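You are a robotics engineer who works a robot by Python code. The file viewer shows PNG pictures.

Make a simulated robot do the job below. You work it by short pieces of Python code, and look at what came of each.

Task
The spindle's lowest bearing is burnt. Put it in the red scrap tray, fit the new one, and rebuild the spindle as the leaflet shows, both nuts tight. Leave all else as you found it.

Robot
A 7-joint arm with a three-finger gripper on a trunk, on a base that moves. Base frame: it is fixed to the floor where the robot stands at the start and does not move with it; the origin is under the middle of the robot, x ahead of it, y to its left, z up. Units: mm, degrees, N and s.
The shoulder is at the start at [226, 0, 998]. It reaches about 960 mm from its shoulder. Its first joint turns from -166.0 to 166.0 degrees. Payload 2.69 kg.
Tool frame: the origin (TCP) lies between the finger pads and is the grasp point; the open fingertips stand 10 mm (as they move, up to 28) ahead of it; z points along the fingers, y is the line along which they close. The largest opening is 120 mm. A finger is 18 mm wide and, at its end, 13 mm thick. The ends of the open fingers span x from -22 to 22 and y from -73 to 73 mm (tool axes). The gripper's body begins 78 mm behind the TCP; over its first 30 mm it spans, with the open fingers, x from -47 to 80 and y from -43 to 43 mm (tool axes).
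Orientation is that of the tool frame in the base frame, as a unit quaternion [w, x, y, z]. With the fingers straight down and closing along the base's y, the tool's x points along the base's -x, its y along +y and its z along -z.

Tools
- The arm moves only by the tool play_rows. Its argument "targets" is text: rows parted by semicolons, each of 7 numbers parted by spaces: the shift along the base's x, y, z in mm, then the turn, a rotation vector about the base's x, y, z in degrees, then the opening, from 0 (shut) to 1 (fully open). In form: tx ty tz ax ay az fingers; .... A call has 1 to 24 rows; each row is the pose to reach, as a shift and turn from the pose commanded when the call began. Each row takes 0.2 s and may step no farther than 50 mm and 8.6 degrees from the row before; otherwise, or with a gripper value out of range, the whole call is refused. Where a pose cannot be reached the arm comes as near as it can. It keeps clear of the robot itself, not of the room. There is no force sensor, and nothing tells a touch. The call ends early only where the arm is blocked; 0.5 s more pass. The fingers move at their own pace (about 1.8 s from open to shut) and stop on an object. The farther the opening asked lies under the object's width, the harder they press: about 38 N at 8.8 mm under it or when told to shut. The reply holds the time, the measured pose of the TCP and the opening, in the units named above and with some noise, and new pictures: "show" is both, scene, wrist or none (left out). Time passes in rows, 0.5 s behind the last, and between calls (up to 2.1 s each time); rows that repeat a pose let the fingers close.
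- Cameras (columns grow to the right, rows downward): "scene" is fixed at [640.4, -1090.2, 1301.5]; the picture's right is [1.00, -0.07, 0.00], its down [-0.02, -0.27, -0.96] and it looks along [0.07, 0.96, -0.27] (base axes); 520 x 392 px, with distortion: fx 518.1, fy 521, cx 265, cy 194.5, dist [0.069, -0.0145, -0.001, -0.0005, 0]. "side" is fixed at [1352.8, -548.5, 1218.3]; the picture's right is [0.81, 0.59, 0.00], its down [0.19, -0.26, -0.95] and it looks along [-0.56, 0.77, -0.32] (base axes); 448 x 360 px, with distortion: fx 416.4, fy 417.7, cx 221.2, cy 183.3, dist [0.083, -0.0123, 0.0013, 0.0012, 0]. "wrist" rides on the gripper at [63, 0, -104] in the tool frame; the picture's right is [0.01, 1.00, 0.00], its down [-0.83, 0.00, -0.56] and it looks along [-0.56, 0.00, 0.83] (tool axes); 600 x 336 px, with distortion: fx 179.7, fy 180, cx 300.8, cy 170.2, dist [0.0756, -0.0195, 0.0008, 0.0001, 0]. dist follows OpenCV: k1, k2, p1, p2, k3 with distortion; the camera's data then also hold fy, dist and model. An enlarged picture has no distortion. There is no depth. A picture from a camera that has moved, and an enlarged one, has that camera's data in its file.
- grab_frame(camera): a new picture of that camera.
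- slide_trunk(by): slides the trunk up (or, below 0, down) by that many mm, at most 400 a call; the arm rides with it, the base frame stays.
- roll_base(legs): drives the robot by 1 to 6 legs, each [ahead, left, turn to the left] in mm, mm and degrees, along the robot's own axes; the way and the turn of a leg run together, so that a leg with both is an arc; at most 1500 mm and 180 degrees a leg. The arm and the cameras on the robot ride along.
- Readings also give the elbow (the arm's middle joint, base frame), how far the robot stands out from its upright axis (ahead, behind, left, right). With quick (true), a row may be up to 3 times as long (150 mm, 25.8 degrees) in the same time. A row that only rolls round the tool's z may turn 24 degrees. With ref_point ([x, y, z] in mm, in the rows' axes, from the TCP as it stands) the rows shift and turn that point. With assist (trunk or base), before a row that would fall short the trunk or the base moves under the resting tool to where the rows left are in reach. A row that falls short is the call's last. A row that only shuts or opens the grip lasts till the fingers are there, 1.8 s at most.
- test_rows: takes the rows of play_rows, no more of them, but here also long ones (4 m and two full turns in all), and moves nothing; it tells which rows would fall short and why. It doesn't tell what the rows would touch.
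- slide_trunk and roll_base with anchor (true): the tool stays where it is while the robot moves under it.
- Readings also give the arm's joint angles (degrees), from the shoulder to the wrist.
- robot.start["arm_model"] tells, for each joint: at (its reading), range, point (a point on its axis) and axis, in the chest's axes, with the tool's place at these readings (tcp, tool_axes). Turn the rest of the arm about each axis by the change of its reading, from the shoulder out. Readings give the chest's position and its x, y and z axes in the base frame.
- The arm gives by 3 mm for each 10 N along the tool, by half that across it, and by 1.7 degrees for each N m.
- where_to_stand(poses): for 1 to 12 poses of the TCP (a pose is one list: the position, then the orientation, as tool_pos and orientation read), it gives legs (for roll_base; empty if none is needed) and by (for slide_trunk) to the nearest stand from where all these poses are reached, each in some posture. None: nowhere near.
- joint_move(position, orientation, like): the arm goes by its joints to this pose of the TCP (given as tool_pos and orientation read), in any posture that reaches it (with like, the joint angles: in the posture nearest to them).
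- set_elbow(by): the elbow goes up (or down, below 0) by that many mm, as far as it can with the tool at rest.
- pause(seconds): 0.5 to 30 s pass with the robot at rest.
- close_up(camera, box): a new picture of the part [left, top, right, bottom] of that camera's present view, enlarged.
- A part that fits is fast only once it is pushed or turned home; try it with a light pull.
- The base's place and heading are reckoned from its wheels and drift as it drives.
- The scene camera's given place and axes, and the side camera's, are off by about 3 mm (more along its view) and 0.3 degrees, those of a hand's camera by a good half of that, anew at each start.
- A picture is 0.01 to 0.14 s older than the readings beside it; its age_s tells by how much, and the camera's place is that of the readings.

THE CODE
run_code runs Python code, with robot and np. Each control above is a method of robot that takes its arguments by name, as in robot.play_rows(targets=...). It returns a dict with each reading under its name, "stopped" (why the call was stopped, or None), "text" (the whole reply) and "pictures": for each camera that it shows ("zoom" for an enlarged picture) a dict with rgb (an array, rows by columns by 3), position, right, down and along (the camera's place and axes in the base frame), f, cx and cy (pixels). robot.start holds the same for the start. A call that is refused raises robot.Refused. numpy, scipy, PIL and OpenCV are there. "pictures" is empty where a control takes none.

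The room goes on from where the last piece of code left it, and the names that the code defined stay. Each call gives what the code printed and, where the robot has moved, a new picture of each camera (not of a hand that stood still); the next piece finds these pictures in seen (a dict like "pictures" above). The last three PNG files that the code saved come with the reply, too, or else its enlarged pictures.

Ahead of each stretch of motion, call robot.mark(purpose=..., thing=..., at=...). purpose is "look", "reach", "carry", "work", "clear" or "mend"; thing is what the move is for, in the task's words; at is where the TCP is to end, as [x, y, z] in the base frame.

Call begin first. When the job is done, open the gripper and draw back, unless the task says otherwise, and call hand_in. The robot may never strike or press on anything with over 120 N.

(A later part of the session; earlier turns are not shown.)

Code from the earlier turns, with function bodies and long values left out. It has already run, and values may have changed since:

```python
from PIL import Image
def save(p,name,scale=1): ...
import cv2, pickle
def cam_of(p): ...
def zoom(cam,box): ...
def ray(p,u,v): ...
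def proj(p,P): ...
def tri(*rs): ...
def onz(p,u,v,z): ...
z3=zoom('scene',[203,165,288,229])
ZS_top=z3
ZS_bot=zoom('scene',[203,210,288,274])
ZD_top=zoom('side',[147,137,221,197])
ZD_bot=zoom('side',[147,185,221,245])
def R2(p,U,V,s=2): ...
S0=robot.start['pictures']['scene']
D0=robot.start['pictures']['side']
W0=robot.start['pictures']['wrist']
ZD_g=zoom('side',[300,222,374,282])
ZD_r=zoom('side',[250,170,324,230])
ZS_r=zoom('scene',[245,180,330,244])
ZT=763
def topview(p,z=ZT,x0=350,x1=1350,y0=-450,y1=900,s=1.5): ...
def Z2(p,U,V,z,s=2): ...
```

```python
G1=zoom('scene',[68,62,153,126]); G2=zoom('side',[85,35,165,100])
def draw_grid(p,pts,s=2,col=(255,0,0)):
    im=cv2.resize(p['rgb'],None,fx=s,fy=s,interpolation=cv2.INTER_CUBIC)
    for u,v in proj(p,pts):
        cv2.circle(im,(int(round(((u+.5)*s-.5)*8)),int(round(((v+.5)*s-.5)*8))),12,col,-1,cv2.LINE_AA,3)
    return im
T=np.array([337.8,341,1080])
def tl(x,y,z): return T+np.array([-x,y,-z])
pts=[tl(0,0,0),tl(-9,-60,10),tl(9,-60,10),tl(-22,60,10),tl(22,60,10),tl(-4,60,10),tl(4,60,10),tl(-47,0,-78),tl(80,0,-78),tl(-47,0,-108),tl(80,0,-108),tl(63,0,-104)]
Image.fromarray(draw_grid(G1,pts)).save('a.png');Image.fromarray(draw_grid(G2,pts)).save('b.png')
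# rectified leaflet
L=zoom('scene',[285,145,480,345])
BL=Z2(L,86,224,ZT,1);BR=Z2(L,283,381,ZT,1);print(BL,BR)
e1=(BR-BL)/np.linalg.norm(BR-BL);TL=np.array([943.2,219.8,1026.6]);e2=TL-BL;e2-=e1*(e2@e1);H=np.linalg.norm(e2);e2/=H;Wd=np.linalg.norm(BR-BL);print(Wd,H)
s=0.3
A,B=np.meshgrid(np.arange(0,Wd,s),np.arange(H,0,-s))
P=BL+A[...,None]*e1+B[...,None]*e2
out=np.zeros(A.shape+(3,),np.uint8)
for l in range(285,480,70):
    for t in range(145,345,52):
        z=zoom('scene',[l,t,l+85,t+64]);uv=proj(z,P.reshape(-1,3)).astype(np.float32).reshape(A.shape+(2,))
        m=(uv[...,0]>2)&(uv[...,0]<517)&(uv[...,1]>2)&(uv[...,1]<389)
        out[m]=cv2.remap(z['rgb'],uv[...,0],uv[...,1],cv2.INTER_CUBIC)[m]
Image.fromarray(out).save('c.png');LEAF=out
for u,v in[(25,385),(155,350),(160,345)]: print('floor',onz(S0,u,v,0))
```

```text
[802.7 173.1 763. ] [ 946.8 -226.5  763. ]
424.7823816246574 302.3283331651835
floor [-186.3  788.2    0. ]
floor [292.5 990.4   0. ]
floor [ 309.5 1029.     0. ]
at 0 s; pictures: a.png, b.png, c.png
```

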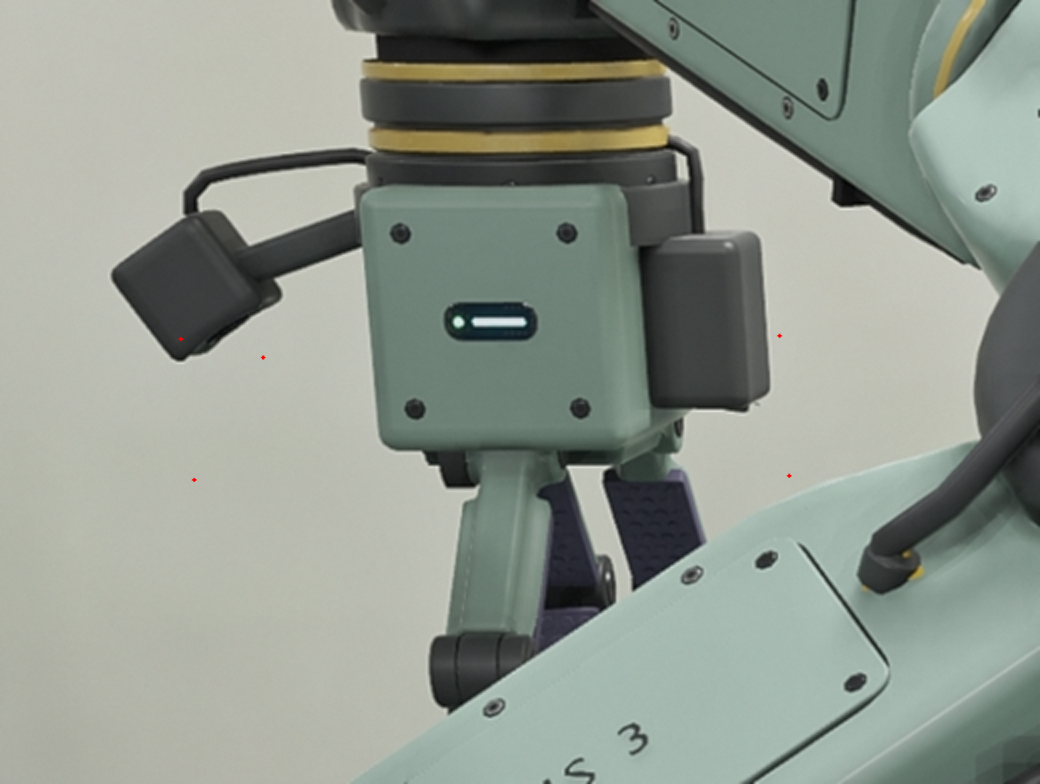

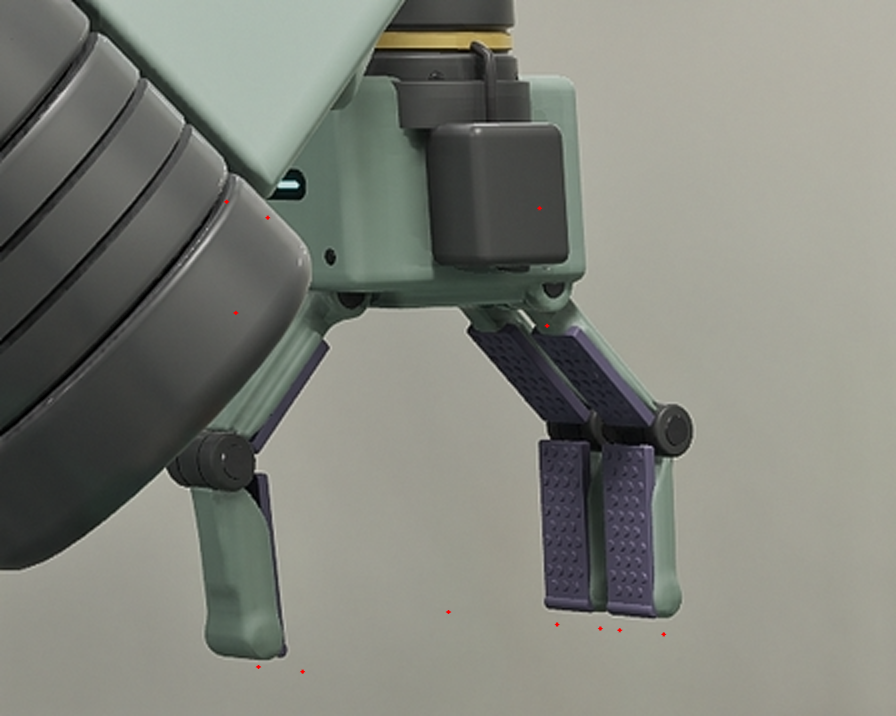

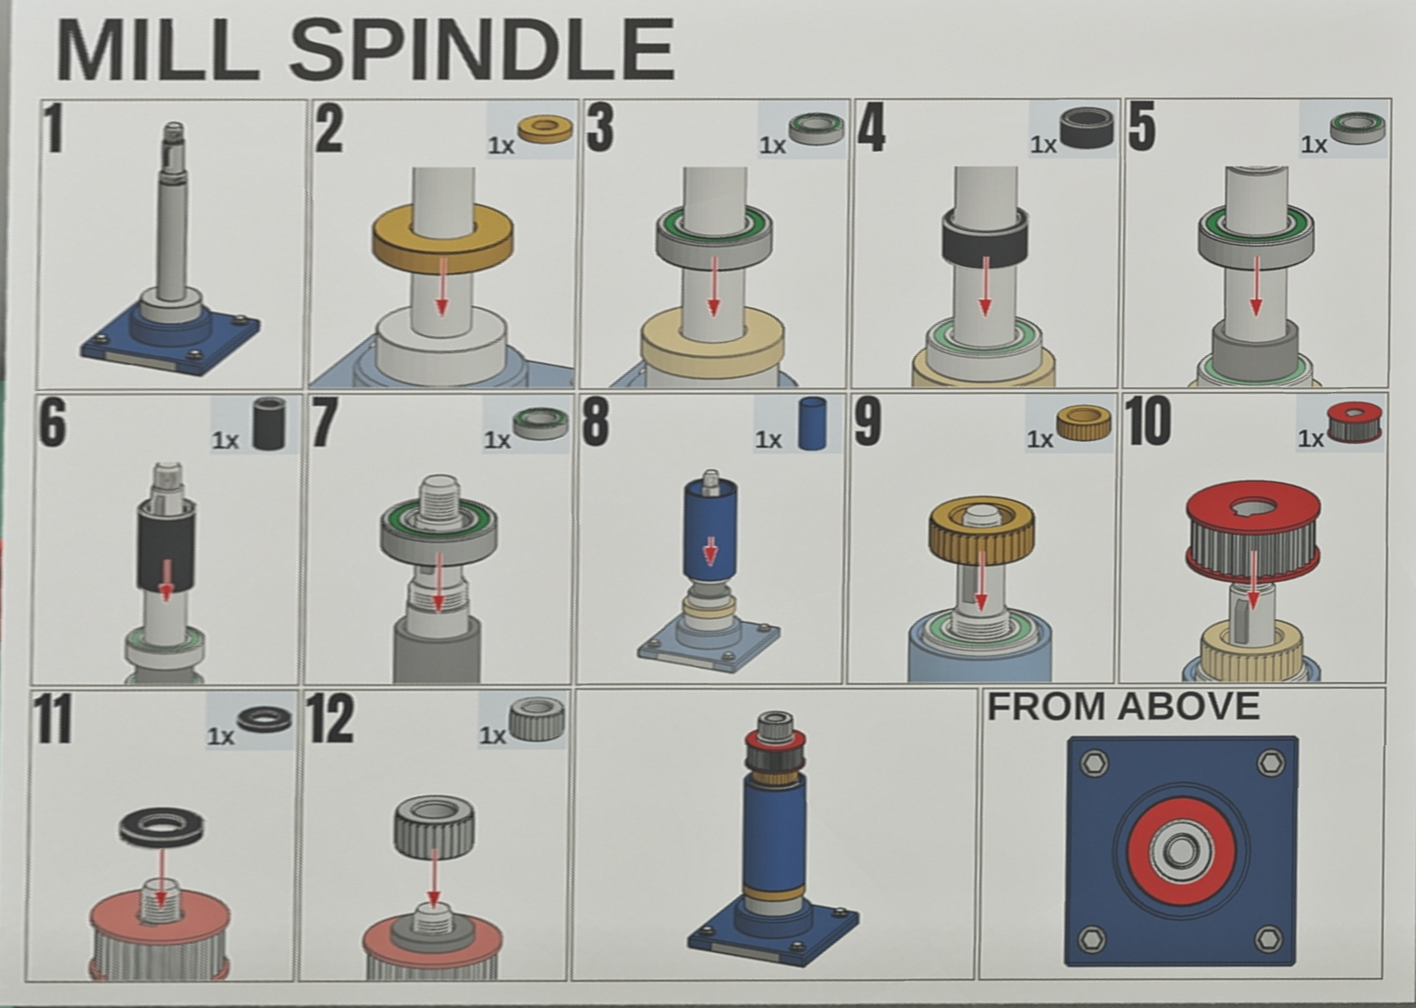

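```python
from scipy.spatial.transform import Rotation as Ro
from scipy.optimize import least_squares
AM=robot.start['arm_model']
q0=np.array(AM['at']);RNG=np.array(AM['range']);PT=np.array(AM['point']);AX=np.array(AM['axis']);AX/=np.linalg.norm(AX,axis=1)[:,None]
def fk(q,chest=(124.2,0,997.4),Rc=np.eye(3)):
    R=np.eye(3);t=np.zeros(3);pts=[]
    for i in range(7):
        pts.append(R@PT[i]+t)
        Ri=Ro.from_rotvec(AX[i]*np.radians(q[i]-q0[i])).as_matrix()
        t=t+R@(PT[i]-Ri@PT[i]);R=R@Ri
    pts.append(R@np.array(AM['tcp'])+t)
    return (np.array(pts)@Rc.T+np.array(chest)), Rc@R@np.array(AM['tool_axes']).T
R0=Ro.from_quat([0,1,0,0])  # xyzw : start orientation
def ori(psi,tilt=0):
    return Ro.from_euler('z',psi,degrees=True)*Ro.from_euler('y',-tilt,degrees=True)*R0
print(ori(0,30).as_matrix().round(2).tolist())
def quat(r): x,y,z,w=r.as_quat(); return [float(w),float(x),float(y),float(z)]
def ik(p,r,qs,chest,w=0.05):
    def f(q):
        P,R=fk(q,chest)
        return np.r_[P[-1]-p,Ro.from_matrix(R@r.as_matrix().T).as_rotvec()*300,w*(q-qs)]
    s=least_squares(f,np.clip(qs,RNG[:,0]+1,RNG[:,1]-1),bounds=(RNG[:,0],RNG[:,1]))
    return s.x,np.linalg.norm(s.fun[:6])
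nn=np.array([np.cos(np.radians(20.2)),np.sin(np.radians(20.2)),0]);tt=np.array([-nn[1],nn[0],0])
SP=np.array([681.6,215,0])
def tab(a,b,z=0): return SP+(a-180)*nn+b*tt+np.array([0,0,z])
poses={'nut':(SP+[0,0,995],ori(-20)),'hi':(SP+[0,0,1050],ori(-20)),'lay far':(tab(200,-400,795),ori(-20)),'lay near':(tab(70,-140,795),ori(-20,30)),
'low':(SP+[-12,0,845],ori(-10,30)),'lowhi':(SP+[-12,0,1020],ori(-10,30)),'red':(np.array([803,515,800]),ori(20,30)),'new':(np.array([1050,298,795]),ori(-30,30))}
for dx,dy in[(60,200),(100,200),(100,280),(130,200)]:
    print(dx,dy);q=q0.copy();ch=(124.2+dx,dy,997.4)
    for k,(p,r) in poses.items():
        q,e=ik(p,r,q,ch);P,_=fk(q,ch);print('  ',k,round(e,1),q,P[3],P[5])
print(robot.where_to_stand(poses=[list(map(float,p))+quat(r) for p,r in poses.values()])['text'])
```

```text
[[-0.87, 0.0, 0.5], [0.0, 1.0, 0.0], [-0.5, 0.0, -0.87]]
60 200
   nut 0.0 [ 53.1  98.2 -58.7 112.  -69.  115.  -94. ] [ 520.8  -64.7 1066.8] [ 681.6  215.  1230.4]
   hi 0.0 [ 53.7 106.6 -57.2 105.7 -62.7 115.  -96.8] [ 509.4  -55.9 1118.6] [ 681.5  215.  1285.4]
   lay far 0.1 [  62.6   90.4  -85.    60.3  -92.1   94.5 -162.4] [ 481.1 -103.5 1003.2] [ 838.3 -153.4 1030.4]
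   lay near 11.3 [  98.8   74.4  -84.3  147.  -120.2   93.4 -117.8] [ 265.5 -149.   903.9] [ 528.3   79.6 1001.5]
   low 0.0 [  63.7   82.5  -76.4  146.2 -113.6  103.2  -94.8] [ 473.7 -105.8  958.9] [ 553.6  235.3 1048.8]
   lowhi 0.0 [ 57.7  97.3 -49.6 132.7 -87.5 112.  -97.7] [ 496.5  -84.9 1065.8] [ 553.6  235.4 1223.8]
   red 0.0 [  18.5   83.9  -84.4  105.5 -121.8   84.7 -113.9] [635.3 119.8 962.8] [ 692.4  474.7 1003.9]
   new 0.1 [  11.7   87.2  -83.6   50.2 -124.2   82.  -110.5] [643.7 161.7 983.5] [947.9 356.8 998.8]
100 200
   nut 0.0 [ 55.9  97.6 -55.9 118.9 -64.9 115.  -89. ] [ 547.   -77.  1064.7] [ 681.6  215.  1230.4]
   hi 0.0 [ 56.8 106.  -53.6 112.4 -58.6 115.  -92. ] [ 534.5  -69.2 1116.6] [ 681.5  215.  1285.4]
   lay far 0.1 [  70.3   89.9  -84.6   71.8  -91.8   95.  -158.6] [ 478.9 -127.   999.8] [ 838.3 -153.5 1030.4]
   lay near 40.0 [ 103.6   78.1  -83.9  147.  -113.6   90.  -120.2] [ 275.6 -151.5  926.7] [ 557.4   60.1 1008.5]
   low 27.3 [  64.2   90.3  -76.3  147.  -105.5   99.   -90.1] [ 511.6 -109.3 1007.8] [ 585.9  240.9 1059.7]
   lowhi 0.0 [ 63.  101.5 -46.8 137.9 -80.  108.2 -93.7] [ 505.1  -98.3 1093.1] [ 553.7  235.4 1223.8]
   red 0.0 [  19.4   87.4  -87.3  112.4 -120.1   84.6 -106.6] [675.3 114.  982.7] [ 692.4  474.7 1003.9]
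   new 0.0 [  18.7   88.4  -87.2   65.7 -121.9   85.1 -102.3] [676.5 118.  988.8] [948.  356.8 998.8]
100 280
   nut 0.1 [  68.2   97.7  -56.3  118.   -65.5  115.  -102.4] [ 482.9  -38.  1065. ] [ 681.6  215.  1230.4]
   hi 0.0 [  69.   106.1  -54.1  111.5  -59.2  115.  -105.3] [ 472.6  -27.5 1116.9] [ 681.5  215.  1285.4]
   lay far 3.0 [  67.7   91.8  -87.4   55.4  -90.2   93.  -172. ] [ 493.1  -39.7 1010.4] [ 836.8 -150.7 1030.3]
   lay near 0.1 [ 117.8   72.5  -84.3  146.8 -116.7   86.6 -135.4] [194.5 -41.  892.5] [516.1  85.8 998.9]
   low 26.2 [  82.7   84.8  -74.6  147.  -105.8   94.5 -109.3] [403.7 -72.2 974. ] [ 584.3  229.3 1059.5]
   lowhi 0.0 [  79.5   98.3  -45.8  137.7  -79.7  103.  -109.6] [ 413.4  -62.2 1073.6] [ 553.6  235.4 1223.8]
   red 0.0 [  32.4   84.8  -86.   120.9 -120.2   84.7 -111.9] [646.2 117.8 967.4] [ 692.4  474.6 1003.9]
   new 0.0 [  28.1   86.9  -85.4   70.6 -123.1   84.1 -107.2] [658.  141.4 980.7] [947.9 356.8 998.8]
130 200
   nut 0.1 [ 57.7  97.2 -53.5 123.7 -61.6 115.  -85.3] [ 567.6  -84.7 1063.1] [ 681.6  215.  1230.4]
   hi 0.0 [ 58.8 105.5 -50.7 117.  -55.4 115.  -88.3] [ 554.1  -77.6 1115.1] [ 681.6  215.  1285.4]
   lay far 0.1 [  75.5   89.4  -84.3   79.   -91.7   95.4 -156.6] [ 478.4 -139.8  997.3] [ 838.3 -153.5 1030.4]
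   lay near 60.2 [ 108.2   79.5  -83.2  147.  -108.7   87.9 -124. ] [ 276.9 -148.1  936. ] [ 574.9   41.7 1013.7]
   low 50.0 [ 64.1  95.6 -75.6 147.  -99.3  96.5 -87.5] [ 541.  -106.7 1041. ] [ 612.4  246.7 1069.5]
   lowhi 0.0 [ 66.4 103.8 -43.4 141.5 -74.7 106.3 -91.1] [ 514.1 -105.  1108.2] [ 553.7  235.4 1223.8]
   red 0.0 [  19.5   89.4  -88.6  117.1 -119.3   85.2 -101.5] [705.4 113.3 994.3] [ 692.4  474.7 1003.9]
   new 0.0 [  22.7   89.4  -89.1   75.  -120.5   86.8  -97.1] [700.   93.6 994.5] [948.  356.8 998.8]
legs: [[75.0, 225.0, 0.0]]
by: -100.0
at 0 s; pictures: scene, wrist, side
```

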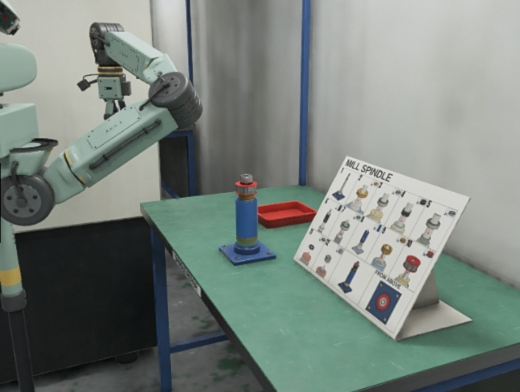

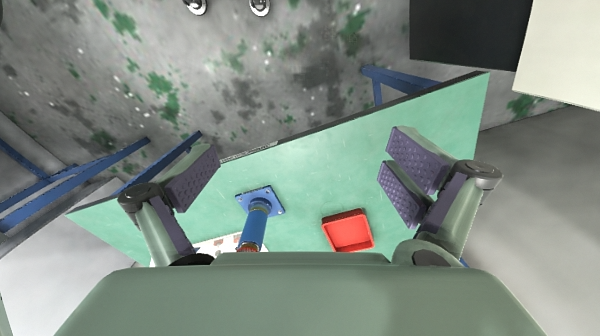

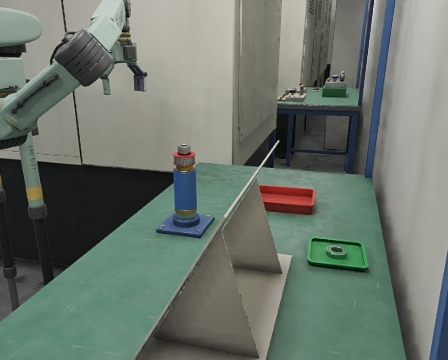

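```python
def ik2(p,r,chest,ez,qs):
    def f(q):
        P,R=fk(q,chest)
        return np.r_[P[-1]-p,Ro.from_matrix(R@r.as_matrix().T).as_rotvec()*300,0.01*(P[3,2]-ez)]
    s=least_squares(f,np.clip(qs,RNG[:,0]+1,RNG[:,1]-1),bounds=(RNG[:,0],RNG[:,1]))
    return s.x,np.linalg.norm(s.fun[:6])
poses={'nut':(SP+[0,0,995],ori(-70)),'hi':(SP+[0,0,1075],ori(-70)),'lay far':(tab(200,-330,795),ori(-70)),'lay near':(tab(70,-140,795),ori(20,30)),
'low':(SP+[-12,-4,845],ori(20,30)),'lowhi':(SP+[-12,-4,1020],ori(20,30)),'red':(np.array([803,515,800]),ori(20,30)),'new':(np.array([1050,297,795]),ori(-20,30))}
for dx,dy in[(40,260),(30,290)]:
    print(dx,dy);q=q0.copy();ch=(124.2+dx,dy,997.4)
    for k,(p,r) in poses.items():
        q,e=ik2(p,r,ch,1170,q);P,_=fk(q,ch);print('  ',k,round(e,1),q,P[3],P[5])
print(robot.test_rows(targets="300 -400 -80 0 0 -70 0.5; 300 -400 -280 0 0 -70 0.5"))
```

```text
40 260
   nut 0.0 [ 68.  116.9 -72.3 108.  -58.8  96.7 -63.8] [ 413.8  -20.6 1170. ] [ 681.6  215.  1230.4]
   hi 0.0 [ 63.3 116.  -62.8  98.5 -58.2 110.  -62.7] [ 434.4   -8.6 1170. ] [ 681.6  215.  1310.4]
   lay far 0.0 [  48.8  120.1 -147.    62.7  -31.2   65.5 -126.7] [ 493.7   27.2 1152.4] [ 814.2  -87.8 1030.4]
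   lay near 17.4 [ 109.6  103.   -95.6  134.2  -89.9   47.7 -172. ] [ 179.5  -83.1 1074.8] [516.1  24.1 997.3]
   low 0.0 [  89.2  118.6  -89.9  140.1  -90.2   43.  -141.5] [ 304.   -55.5 1170. ] [ 559.   170.7 1048.8]
   lowhi 0.0 [  92.1  115.8  -60.3  127.4  -64.5   67.8 -154. ] [ 283.4  -57.4 1170. ] [ 558.9  170.7 1223.8]
   red 0.0 [  20.9  120.9 -114.5  108.3  -97.9   46.4 -105.8] [ 571.2  177.1 1170. ] [ 692.4  474.7 1003.8]
   new 0.0 [   7.1  112.1 -147.    51.3  -58.9   47.4 -125.6] [ 608.7  236.3 1105.4] [939.3 337.2 998.8]
30 290
   nut 0.0 [ 70.1 117.1 -73.8 105.4 -59.5  96.8 -68.9] [ 393.8    4.3 1170. ] [ 681.6  215.  1230.4]
   hi 0.0 [ 65.5 116.2 -64.2  95.8 -59.4 110.1 -68. ] [ 414.6   15.4 1170. ] [ 681.6  215.  1310.4]
   lay far 0.0 [  48.   115.5 -147.    52.8  -31.6   69.9 -130.5] [ 494.4   51.7 1125.6] [ 814.2  -87.7 1030.4]
   lay near 31.5 [ 108.3  105.5  -97.7  131.1  -90.    44.9 -172. ] [ 178.   -51.6 1089.1] [515.2  39.1 995. ]
   low 0.0 [  91.5  118.8  -91.6  136.7  -86.1   41.2 -149.6] [ 281.2  -26.8 1170. ] [ 558.9  170.7 1048.8]
   lowhi 0.0 [  94.4  116.   -62.7  124.4  -63.1   66.8 -160.2] [ 261.4  -27.9 1170. ] [ 558.9  170.7 1223.8]
   red 0.0 [  25.2  120.9 -114.1  109.   -97.6   44.9 -109.2] [ 554.2  184.6 1170. ] [ 692.4  474.7 1003.8]
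   new 0.0 [   8.8  110.5 -147.    47.9  -56.9   47.4 -130.5] [ 600.6  255.7 1096.1] [939.3 337.2 998.8]
{'stopped': None, 'text': 'every row is in reach', 'every row is in reach': '', 'pictures': {}}
at 0 s; pictures: scene, wrist, side
```

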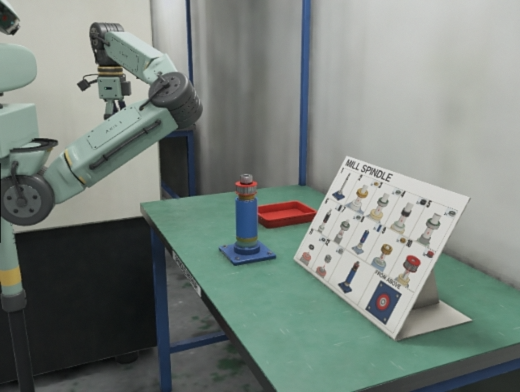

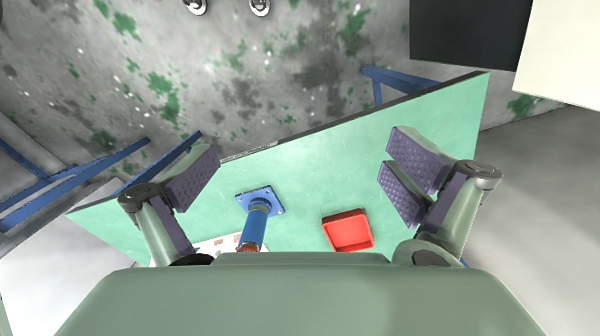

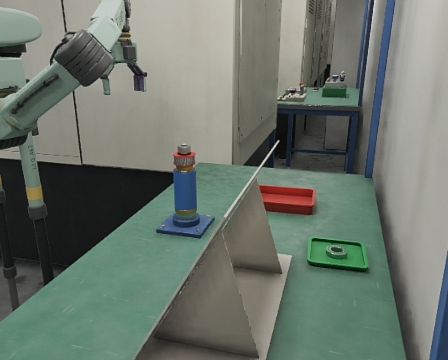

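```python
def tp(c,psi,th=30,d=22):
    r=ori(psi,th);return np.array(c,float)-d*r.as_matrix()[:,2],r
for psi in(-30,-50):
  poses={'nut':(SP+[0,0,995],ori(-70)),'lay far':(tab(200,-320,795),ori(-70)),'lay near':tp(tab(70,-140,772),psi),
'low':tp(SP+[0,0,825],psi),'lowhi':tp(SP+[0,0,1000],psi),'red':tp([815,520,775],0),'new':tp([1061,293,775],-25)}
  for dx,dy in[(50,240)]:
    print(psi,dx,dy);q=q0.copy();ch=(124.2+dx,dy,997.4)
    for k,(p,r) in poses.items():
        q,e=ik2(p,r,ch,1150,q);P,_=fk(q,ch);print('  ',k,round(e,1),q,P[3],P[5])
def circ(c,d,n=90):
    a=np.linspace(0,2*np.pi,n);return np.array(c,float)+np.stack([np.cos(a),np.sin(a),0*a],1)*d/2
def overlay(p,curves,s=3,crop=None):
    im=cv2.resize(p['rgb'],None,fx=s,fy=s,interpolation=cv2.INTER_CUBIC)
    for c in curves:
        for u,v in proj(p,c):
            cv2.circle(im,(int(round(((u+.5)*s-.5)*8)),int(round(((v+.5)*s-.5)*8))),7,(255,255,0),-1,cv2.LINE_AA,3)
    return im
cs=[circ([681.7,214.9,z],d,40) for z,d in[(980,32),(963.5,34),(958.7,57),(934,57),(917.3,58),(917.3,47),(918,42)]]
Image.fromarray(overlay(ZS_top,cs)[100:800,450:1150]).save('a.png');Image.fromarray(overlay(ZD_top,cs)[50:750,320:1020]).save('b.png')
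```

```text
-30 50 240
   nut 0.0 [ 65.3 113.  -68.9 110.2 -60.7 100.1 -58.1] [ 440.8  -42.6 1150. ] [ 681.6  215.  1230.4]
   lay far 0.0 [  57.   118.7 -130.8   71.7  -46.2   66.8 -115.6] [ 474.5  -19.8 1150. ] [ 810.8  -78.4 1030.4]
   lay near 0.0 [  99.5  115.9  -99.   146.7 -116.    59.2  -90.1] [ 254.8  -87.5 1150. ] [515.2 110.  994.9]
   low 0.0 [  65.7  114.9  -88.1  141.7 -102.1   80.9  -69.2] [ 440.7  -42.6 1150. ] [ 570.1  279.3 1047.9]
   lowhi 0.0 [ 66.4 112.1 -58.2 128.9 -82.9 103.  -84. ] [ 432.7  -47.2 1150. ] [ 570.1  279.3 1222.9]
   red 0.0 [  12.1  117.3 -113.6  104.2 -100.3   62.   -83.4] [ 600.2  203.3 1150. ] [686.3 520.  997.9]
   new 0.0 [   4.7  112.2 -147.    51.8  -61.7   50.4 -117. ] [ 619.2  231.2 1105.9] [944.3 347.4 997.9]
-50 50 240
   nut 0.0 [ 65.3 113.  -68.9 110.2 -60.7 100.1 -58.1] [ 440.8  -42.6 1150. ] [ 681.6  215.  1230.4]
   lay far 0.0 [  57.   118.7 -130.8   71.7  -46.2   66.8 -115.6] [ 474.5  -19.8 1150. ] [ 810.8  -78.4 1030.4]
   lay near 0.0 [  89.5  116.   -99.6  144.6 -112.5   72.6  -67.3] [ 311.9  -85.9 1150. ] [544.  144.2 994.9]
   low 0.0 [ 56.7 115.1 -90.7 135.7 -96.2  90.5 -50.3] [ 482.6  -13.3 1150. ] [ 598.9  313.6 1047.9]
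   lowhi 0.0 [ 57.5 112.4 -62.1 123.7 -82.6 114.1 -63.3] [ 475.9  -18.7 1150. ] [ 598.9  313.6 1222.9]
   red 0.0 [  12.1  117.3 -113.6  104.2 -100.3   62.   -83.4] [ 600.2  203.3 1150. ] [686.3 520.  997.9]
   new 0.0 [   4.7  112.2 -147.    51.8  -61.7   50.4 -117. ] [ 619.2  231.2 1105.9] [944.3 347.4 997.9]
at 0 s; pictures: a.png, b.png
```

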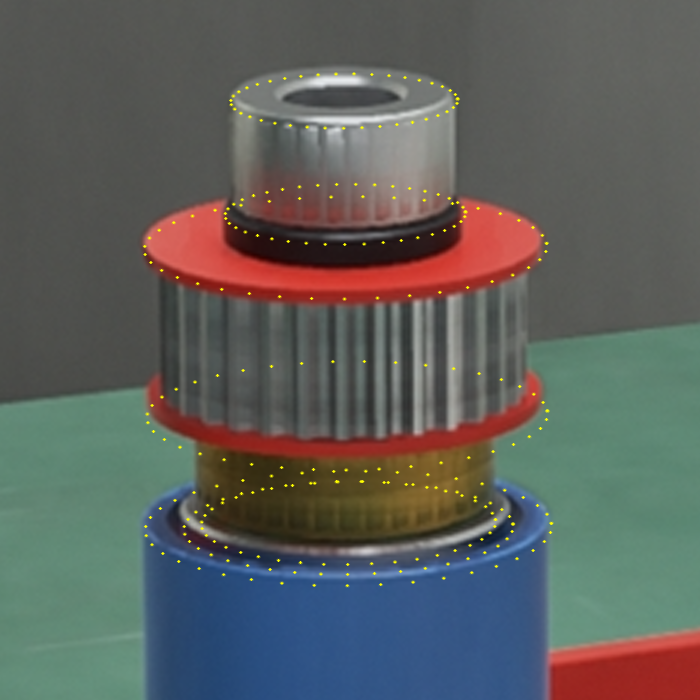

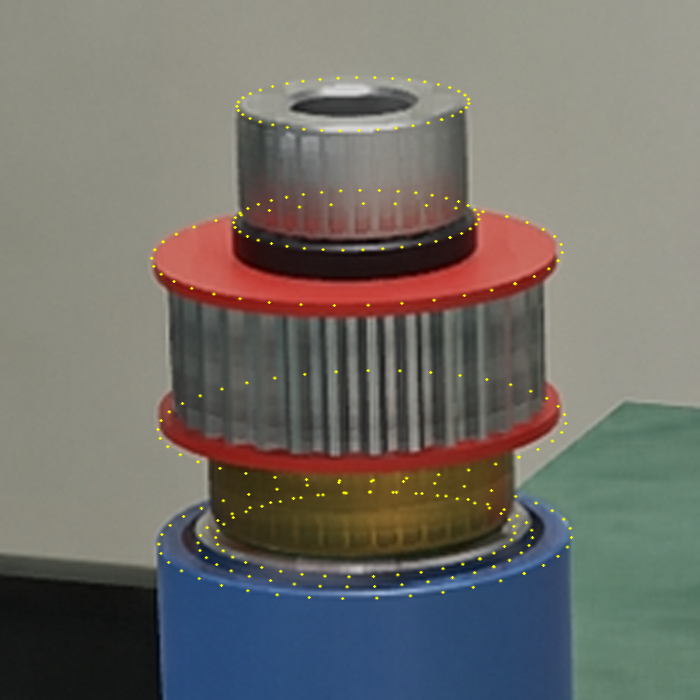

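```python
robot.mark(purpose='reach',thing='top nut of the spindle',at=[378,591,1080])
r=robot.roll_base(legs=[[40,250,0]]);print(r['text'])
```

```text
time_s: 2.6
tool_pos: [378.1, 599.7, 1080.0]
orientation: [0.0, -0.001, 1.0, 0.0]
finger_gap: 119.9
joint angles: [-6.7, 117.7, -57.1, 108.2, -51.4, 108.2, -50.5]
elbow: [568.7, 325.5, 1182.2]
trunk travel left (down, up): [-575.0, 38.0]
robot x, y, heading: [39.3, 257.4, -0.0]
stands out: [607.0, 306.0, 423.0, 306.0]
chest position: [166.8, 259.5, 998.0]
chest axes: [[1.0, 0.0025, 0.0003], [-0.0025, 1.0, 0.0004], [-0.0003, -0.0004, 1.0]]
at 3 s; pictures: scene, wrist, side
```

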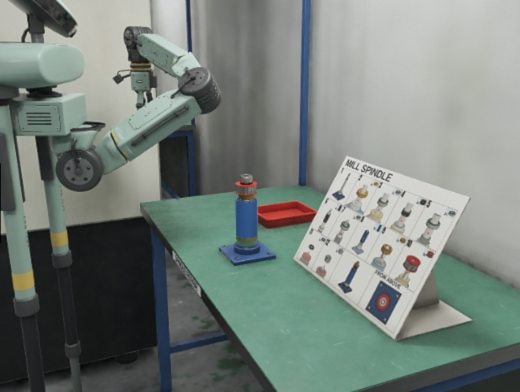

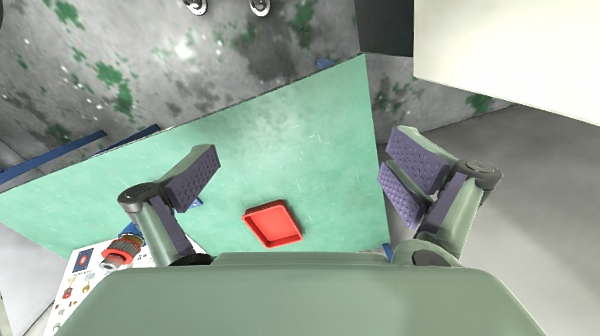

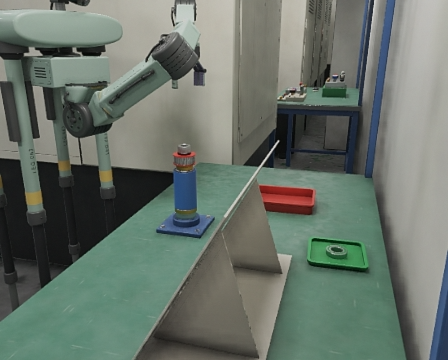

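```python
ch=r['chest position'];qn=np.array(r['joint angles'])
P1=np.array([681.7,215,1050.]);PSI=70.
q,e=ik2(P1,ori(PSI),ch,1175,np.array([65,116,-68,105,-60,100,155.]));print(q,e)
for s in np.linspace(0,1,6):
    P,R=fk(qn+(q-qn)*s,ch);print(P[-1],P[3],R[:,2].round(2))
robot.mark(purpose='reach',thing='top nut of the spindle',at=P1.tolist())
r=robot.joint_move(position=P1.tolist(),orientation=quat(ori(PSI)),like=q.tolist());print(r['text'])
```

```text
[ 65.9 117.1 -66.1 102.3 -57.3 104.8 156.6] 3.724007812183523e-13
[ 378.4  600.6 1080. ] [ 571.1  325.1 1182.4] [-0. -0. -1.]
[ 472.3  568.  1074.7] [ 578.7  247.1 1180.9] [-0. -0. -1.]
[ 556.4  509.2 1069. ] [ 566.6  169.5 1179.5] [-0.  0. -1.]
[ 623.5  427.1 1063. ] [ 535.4   97.1 1178. ] [-0.  0. -1.]
[ 666.9  326.8 1056.6] [ 486.9   34.6 1176.5] [-0.  0. -1.]
[ 681.7  215.  1050. ] [ 424.2  -14.  1175. ] [-0.  0. -1.]
time_s: 7.3
tool_pos: [681.5, 216.2, 1050.8]
orientation: [0.002, -0.574, 0.819, 0.0]
finger_gap: 119.9
joint angles: [67.1, 119.0, -67.2, 102.3, -55.9, 103.0, 155.4]
elbow: [420.5, -12.3, 1183.1]
trunk travel left (down, up): [-575.0, 38.0]
robot x, y, heading: [39.3, 257.8, -0.0]
stands out: [719.0, 306.0, 306.0, 347.0]
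chest position: [166.9, 260.1, 997.7]
chest axes: [[1.0, 0.0026, -0.0001], [-0.0026, 1.0, -0.0001], [0.0001, 0.0001, 1.0]]
at 7 s; pictures: scene, wrist, side
```

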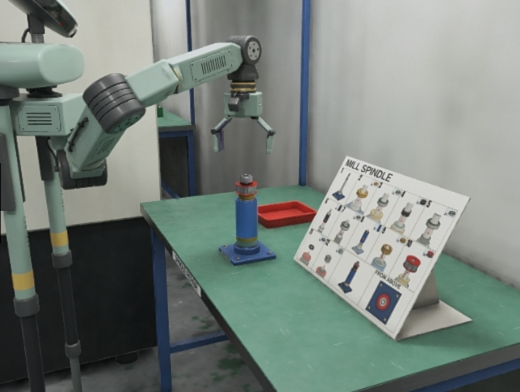

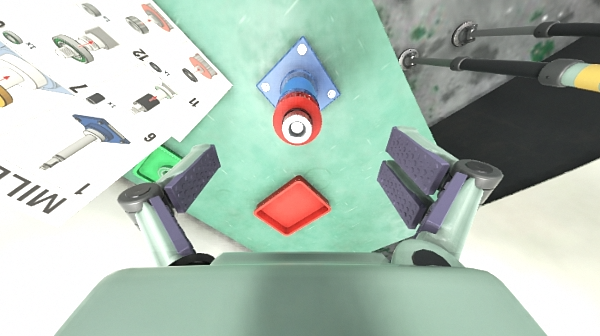

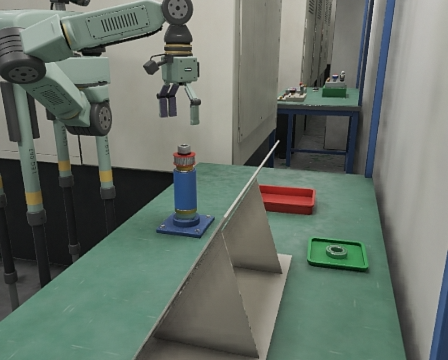

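```python
CP=P1.copy();CR=ori(PSI)
def mpose(r):
    w,x,y,z=r['orientation'];return np.array(r['tool_pos'],float),Ro.from_quat([x,y,z,w])
rr=[robot.grab_frame(camera='wrist') for i in range(3)]
print(rr[0].keys(), rr[0]['text'])
for x in rr: print({k:v for k,v in x['pictures']['wrist'].items() if k in('position','along')})
A1=zoom('scene',[200,100,285,164]);B1=zoom('side',[143,70,217,130]);C1=zoom('wrist',[247,92,347,148])
def tpts(p,r,L): return p+r.apply(np.array(L,float))
def fing(g,tip): 
    L=[]
    for x0,x1,y in[(-9,9,-g/2),(4,22,g/2),(-22,-4,g/2)]:
        L+= [(x,y,tip) for x in np.linspace(x0,x1,7)]+[(x,y,z) for x in(x0,x1) for z in np.linspace(tip-40,tip,9)]
    return L
p,ro=mpose(r)
cs=[tpts(p,ro,fing(120,10))]
Image.fromarray(overlay(A1,cs,2)).save('a.png');Image.fromarray(overlay(B1,cs,2)).save('b.png')
Image.fromarray(overlay(C1,[circ([681.7,214.9,z],d,40) for z,d in[(980,32),(959,56)]],2)).save('c.png')
```

```text
dict_keys(['stopped', 'text', 'taken', 'pictures']) taken
{'position': array([ 660. ,  156.4, 1154.1]), 'along': array([ 0.2,  0.5, -0.8])}
{'position': array([ 660. ,  156.4, 1154.1]), 'along': array([ 0.2,  0.5, -0.8])}
{'position': array([ 660. ,  156.4, 1154.1]), 'along': array([ 0.2,  0.5, -0.8])}
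at 7 s; pictures: a.png, b.png, c.png
```

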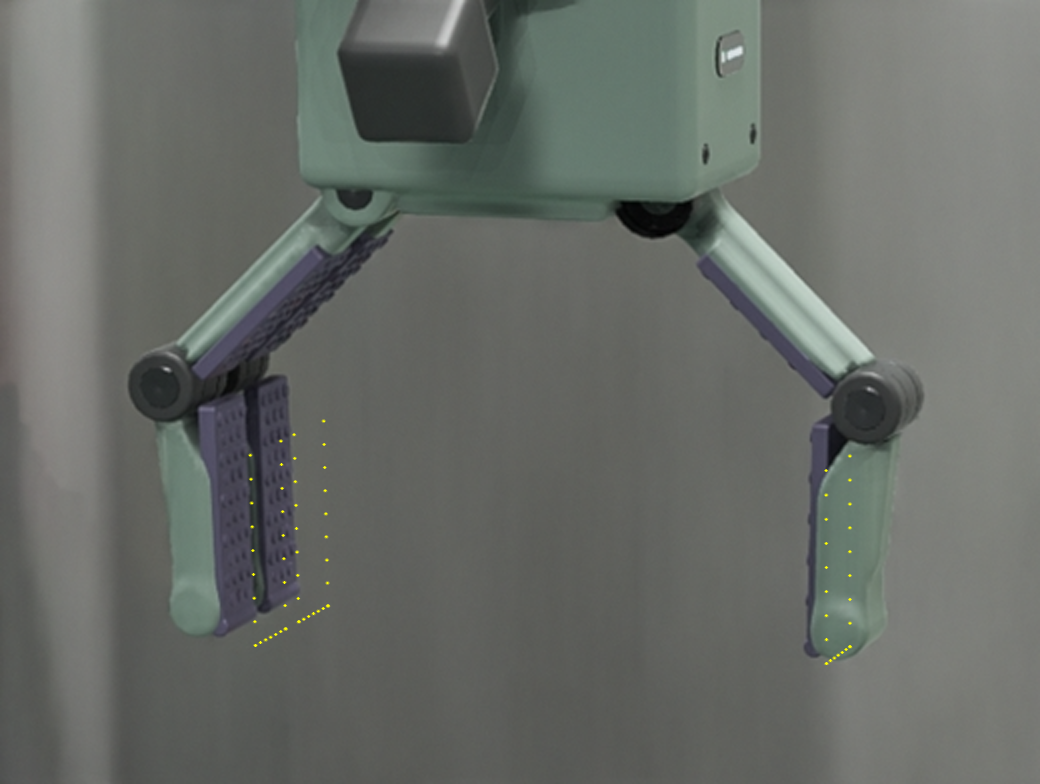

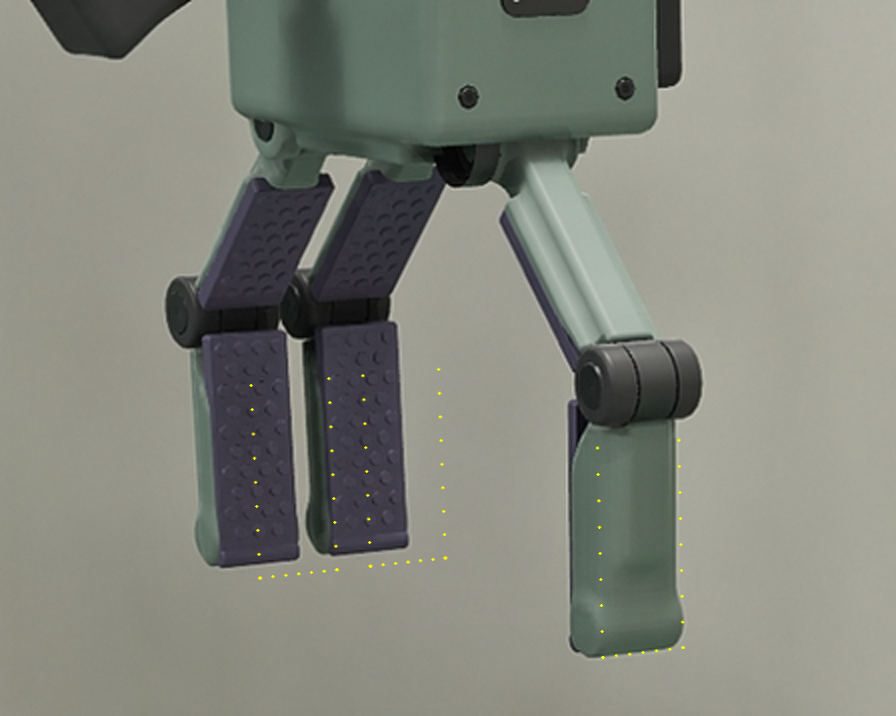

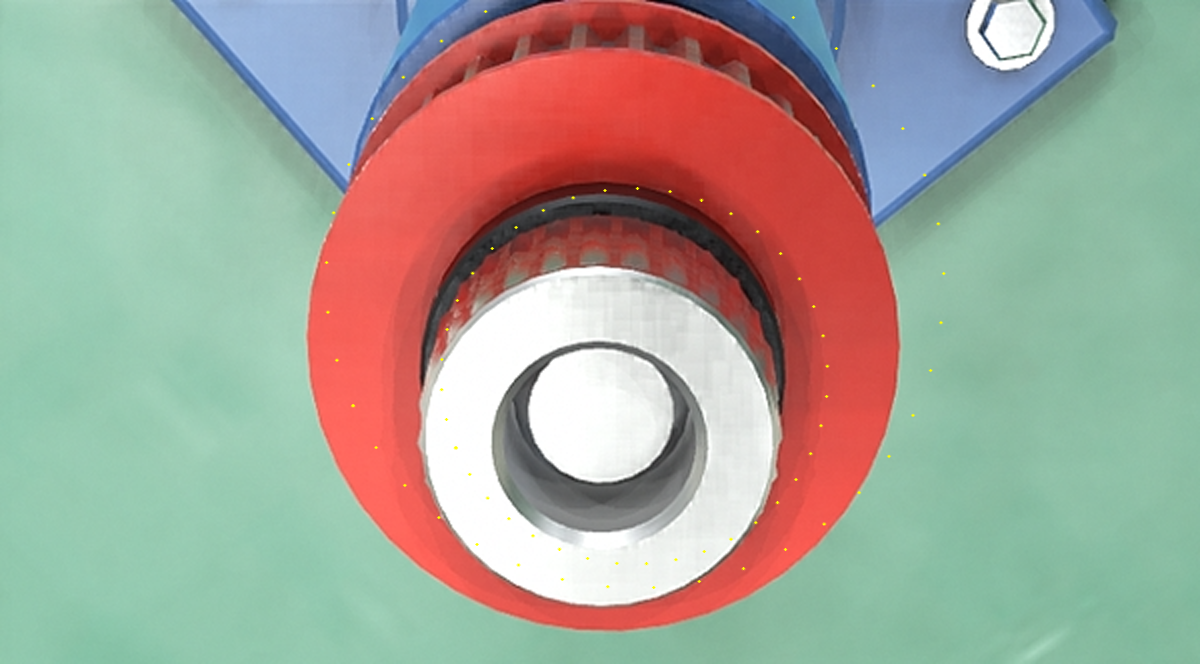

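```python
def p2(p,P,s=2): return (proj(p,P)+.5)*s-.5
obs=[(A1,(22,59.5,10),(222,636)),(A1,(-22,59.5,10),(298,597)),(A1,(-4,59.5,10),(266,612)),(A1,(9,-59.5,10),(812,657)),
(B1,(22,59.5,10),(221,567)),(B1,(4,59.5,10),(298,560)),(B1,(-4,59.5,10),(330,554)),(B1,(-22,59.5,10),(408,546)),(B1,(9,-59.5,10),(574,652))]
f=lambda d: np.concatenate([p2(c,p+ro.apply(L)+d)[0]-uv for c,L,uv in obs])
s=least_squares(f,np.zeros(3));print('offset cam-robot',s.x,s.fun.reshape(-1,2).tolist())
# wrist fit of circles
def fitcirc(pic,uvs,d,z=None,s=2,x0=(684,218,970)):
    def f(x):
        zz=x[2] if z is None else z
        dd=d if d is not None else x[2]
        return [np.linalg.norm(Z2(pic,u,v,zz,s)[:2]-x[:2])-dd/2 for u,v in uvs]
    x0=np.array(x0,float)
    if z is not None: x0=x0[:2] if d is not None else np.r_[x0[:2],40]
    o=least_squares(f,x0);return o.x,np.abs(o.fun).max()
fl=[(307,335),(899,345),(603,47),(610,630),(400,130),(810,135),(400,552),(815,550)]
nt=[(423,435),(777,440),(600,266),(602,606)]
for z in(955,957,959): print(z,fitcirc(C1,fl,None,z),fitcirc(C1,nt,None,z+21))
```

```text
offset cam-robot [-5.8 -5.   2.4] [[6.7646362995382106, 2.5860809789118093], [4.4249583034193165, 2.1313052341240564], [6.830666036257298, 2.9829351613601602], [-14.702408524802877, -0.4047626007936742], [2.630953218782338, -0.1882854907315732], [2.813425254843537, -1.403894163047994], [4.674009409514042, 0.9918508617951147], [1.8857312706687708, 0.9860166602989011], [-12.940176014771396, -7.41517302709326]]
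955 (array([686.7, 220.3,  55.8]), np.float64(0.25457187263923586)) (array([686.7, 220.2,  30.5]), np.float64(0.032493664887981666))
957 (array([686.5, 219.7,  55.2]), np.float64(0.2520146459405268)) (array([686.4, 219.4,  30.2]), np.float64(0.032128772516268))
959 (array([686.2, 219.1,  54.7]), np.float64(0.24945741965569113)) (array([686.1, 218.7,  29.8]), np.float64(0.03176388008748532))
at 7 s; pictures: none, as the robot has not moved
```

```python
f=lambda d: np.concatenate([p2(c,p+ro.apply([L[0],np.sign(L[1])*d[3],L[2]])+d[:3])[0]-uv for c,L,uv in obs])
s=least_squares(f,np.r_[0,0,0,60.]);print('offset cam-robot',s.x,s.fun.reshape(-1,2).round(1).tolist())
OFF=s.x[:3]
print('spindle in robot frame',np.array([681.7,214.9,980.2])-OFF)
from scipy.spatial.transform import Slerp
CG=120.
LOG=[]
def rows_text(way):
    out=[]
    for p,r,g in way:
        rv=(r*CR.inv()).as_rotvec(degrees=True)
        out.append(' '.join('%.3f'%v for v in list(np.array(p)-CP)+list(rv))+' %.4f'%(g/120))
    return '; '.join(out)
def play(way,show='none',**kw):
    global CP,CR,CG,last
    for i in range(0,len(way),24):
        w=way[i:i+24]
        last=robot.play_rows(targets=rows_text(w),**kw)
        p,r=mpose(last)
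        if last['stopped']:
            print('STOPPED',last['stopped']);print(last['text']);raise RuntimeError('stopped')
        CP,CR,CG=np.array(w[-1][0],float),w[-1][1],w[-1][2]
        e=(r*CR.inv()).as_rotvec(degrees=True)
        LOG.append((CP.copy(),CR,CG,last))
        print('t',last['time_s'],'cmd',CP,'err',p-CP,'rot',np.round(e,2).tolist(),'gap',last['finger_gap'],'q',np.round(last['joint angles']).astype(int).tolist(),'el',np.round(last['elbow']).astype(int).tolist())
    return last
def seg(a,b,n):
    (p0,r0,g0),(p1,r1,g1)=a,b
    sl=Slerp([0,1],Ro.concatenate([r0,r1]))
    return [(np.array(p0)+(np.array(p1,float)-p0)*t,sl(t),g0+(g1-g0)*t) for t in np.arange(1,n+1)/n]
def cur(): return (CP.copy(),CR,CG)
```

```text
offset cam-robot [-4.8 -5.   2.3 62. ] [[0.1, 2.3], [-2.1, 1.9], [0.3, 2.7], [2.1, 0.6], [0.6, -1.0], [0.7, -2.2], [2.5, 0.2], [-0.4, 0.3], [-2.5, -4.4]]
spindle in robot frame [686.5 219.9 977.9]
at 7 s; pictures: none, as the robot has not moved
```

```python
AXIS=np.array([686.5,219.7,0.])
def ax(z): return AXIS+[0,0,z]
def cp(P): return np.array(P,float)+OFF   # robot frame -> fixed camera frame
robot.mark(purpose='reach',thing='top nut',at=ax(993).tolist())
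w=seg(cur(),(ax(1020),ori(70),60),4);w+=seg(w[-1],(ax(993),ori(70),46),3)
play(w)
def zbox(cam,P,wpx=None):
    p0=S0 if cam=='scene' else D0
    u,v=proj(p0,cp(P))[0]
    W,H=(85,64) if cam=='scene' else (74,59.5)
    if wpx: H*=wpx/W;W=wpx
    return zoom(cam,[round(u-W/2),round(v-H/2),round(u-W/2)+W,round(v-H/2)+H])
def look(P,curves=(),s=2,wbox=(250,110,350,200),wpx=None,wrist=True):
    global A,B,C
    A=zbox('scene',P,wpx);B=zbox('side',P,wpx)
    cc=[cp(c) for c in curves]
    Image.fromarray(overlay(A,cc,s)).save('a.png');Image.fromarray(overlay(B,cc,s)).save('b.png')
    if wrist:
        C=zoom('wrist',wbox);Image.fromarray(overlay(C,curves,s)).save('c.png')
p,ro=mpose(last)
look(ax(975),[tpts(p,ro,fing(last['finger_gap']+4,28))],wbox=(220,100,380,200))
```

```text
t 9.1 cmd [686.5 219.7 993. ] err [ 1.1 -0.1 -0.8] rot [-0.07, 0.09, 0.21] gap 45.6 q [67, 115, -72, 108, -60, 98, 158] el [426, -19, 1161]
at 9 s; pictures: scene, wrist, side, a.png, b.png, c.png
```

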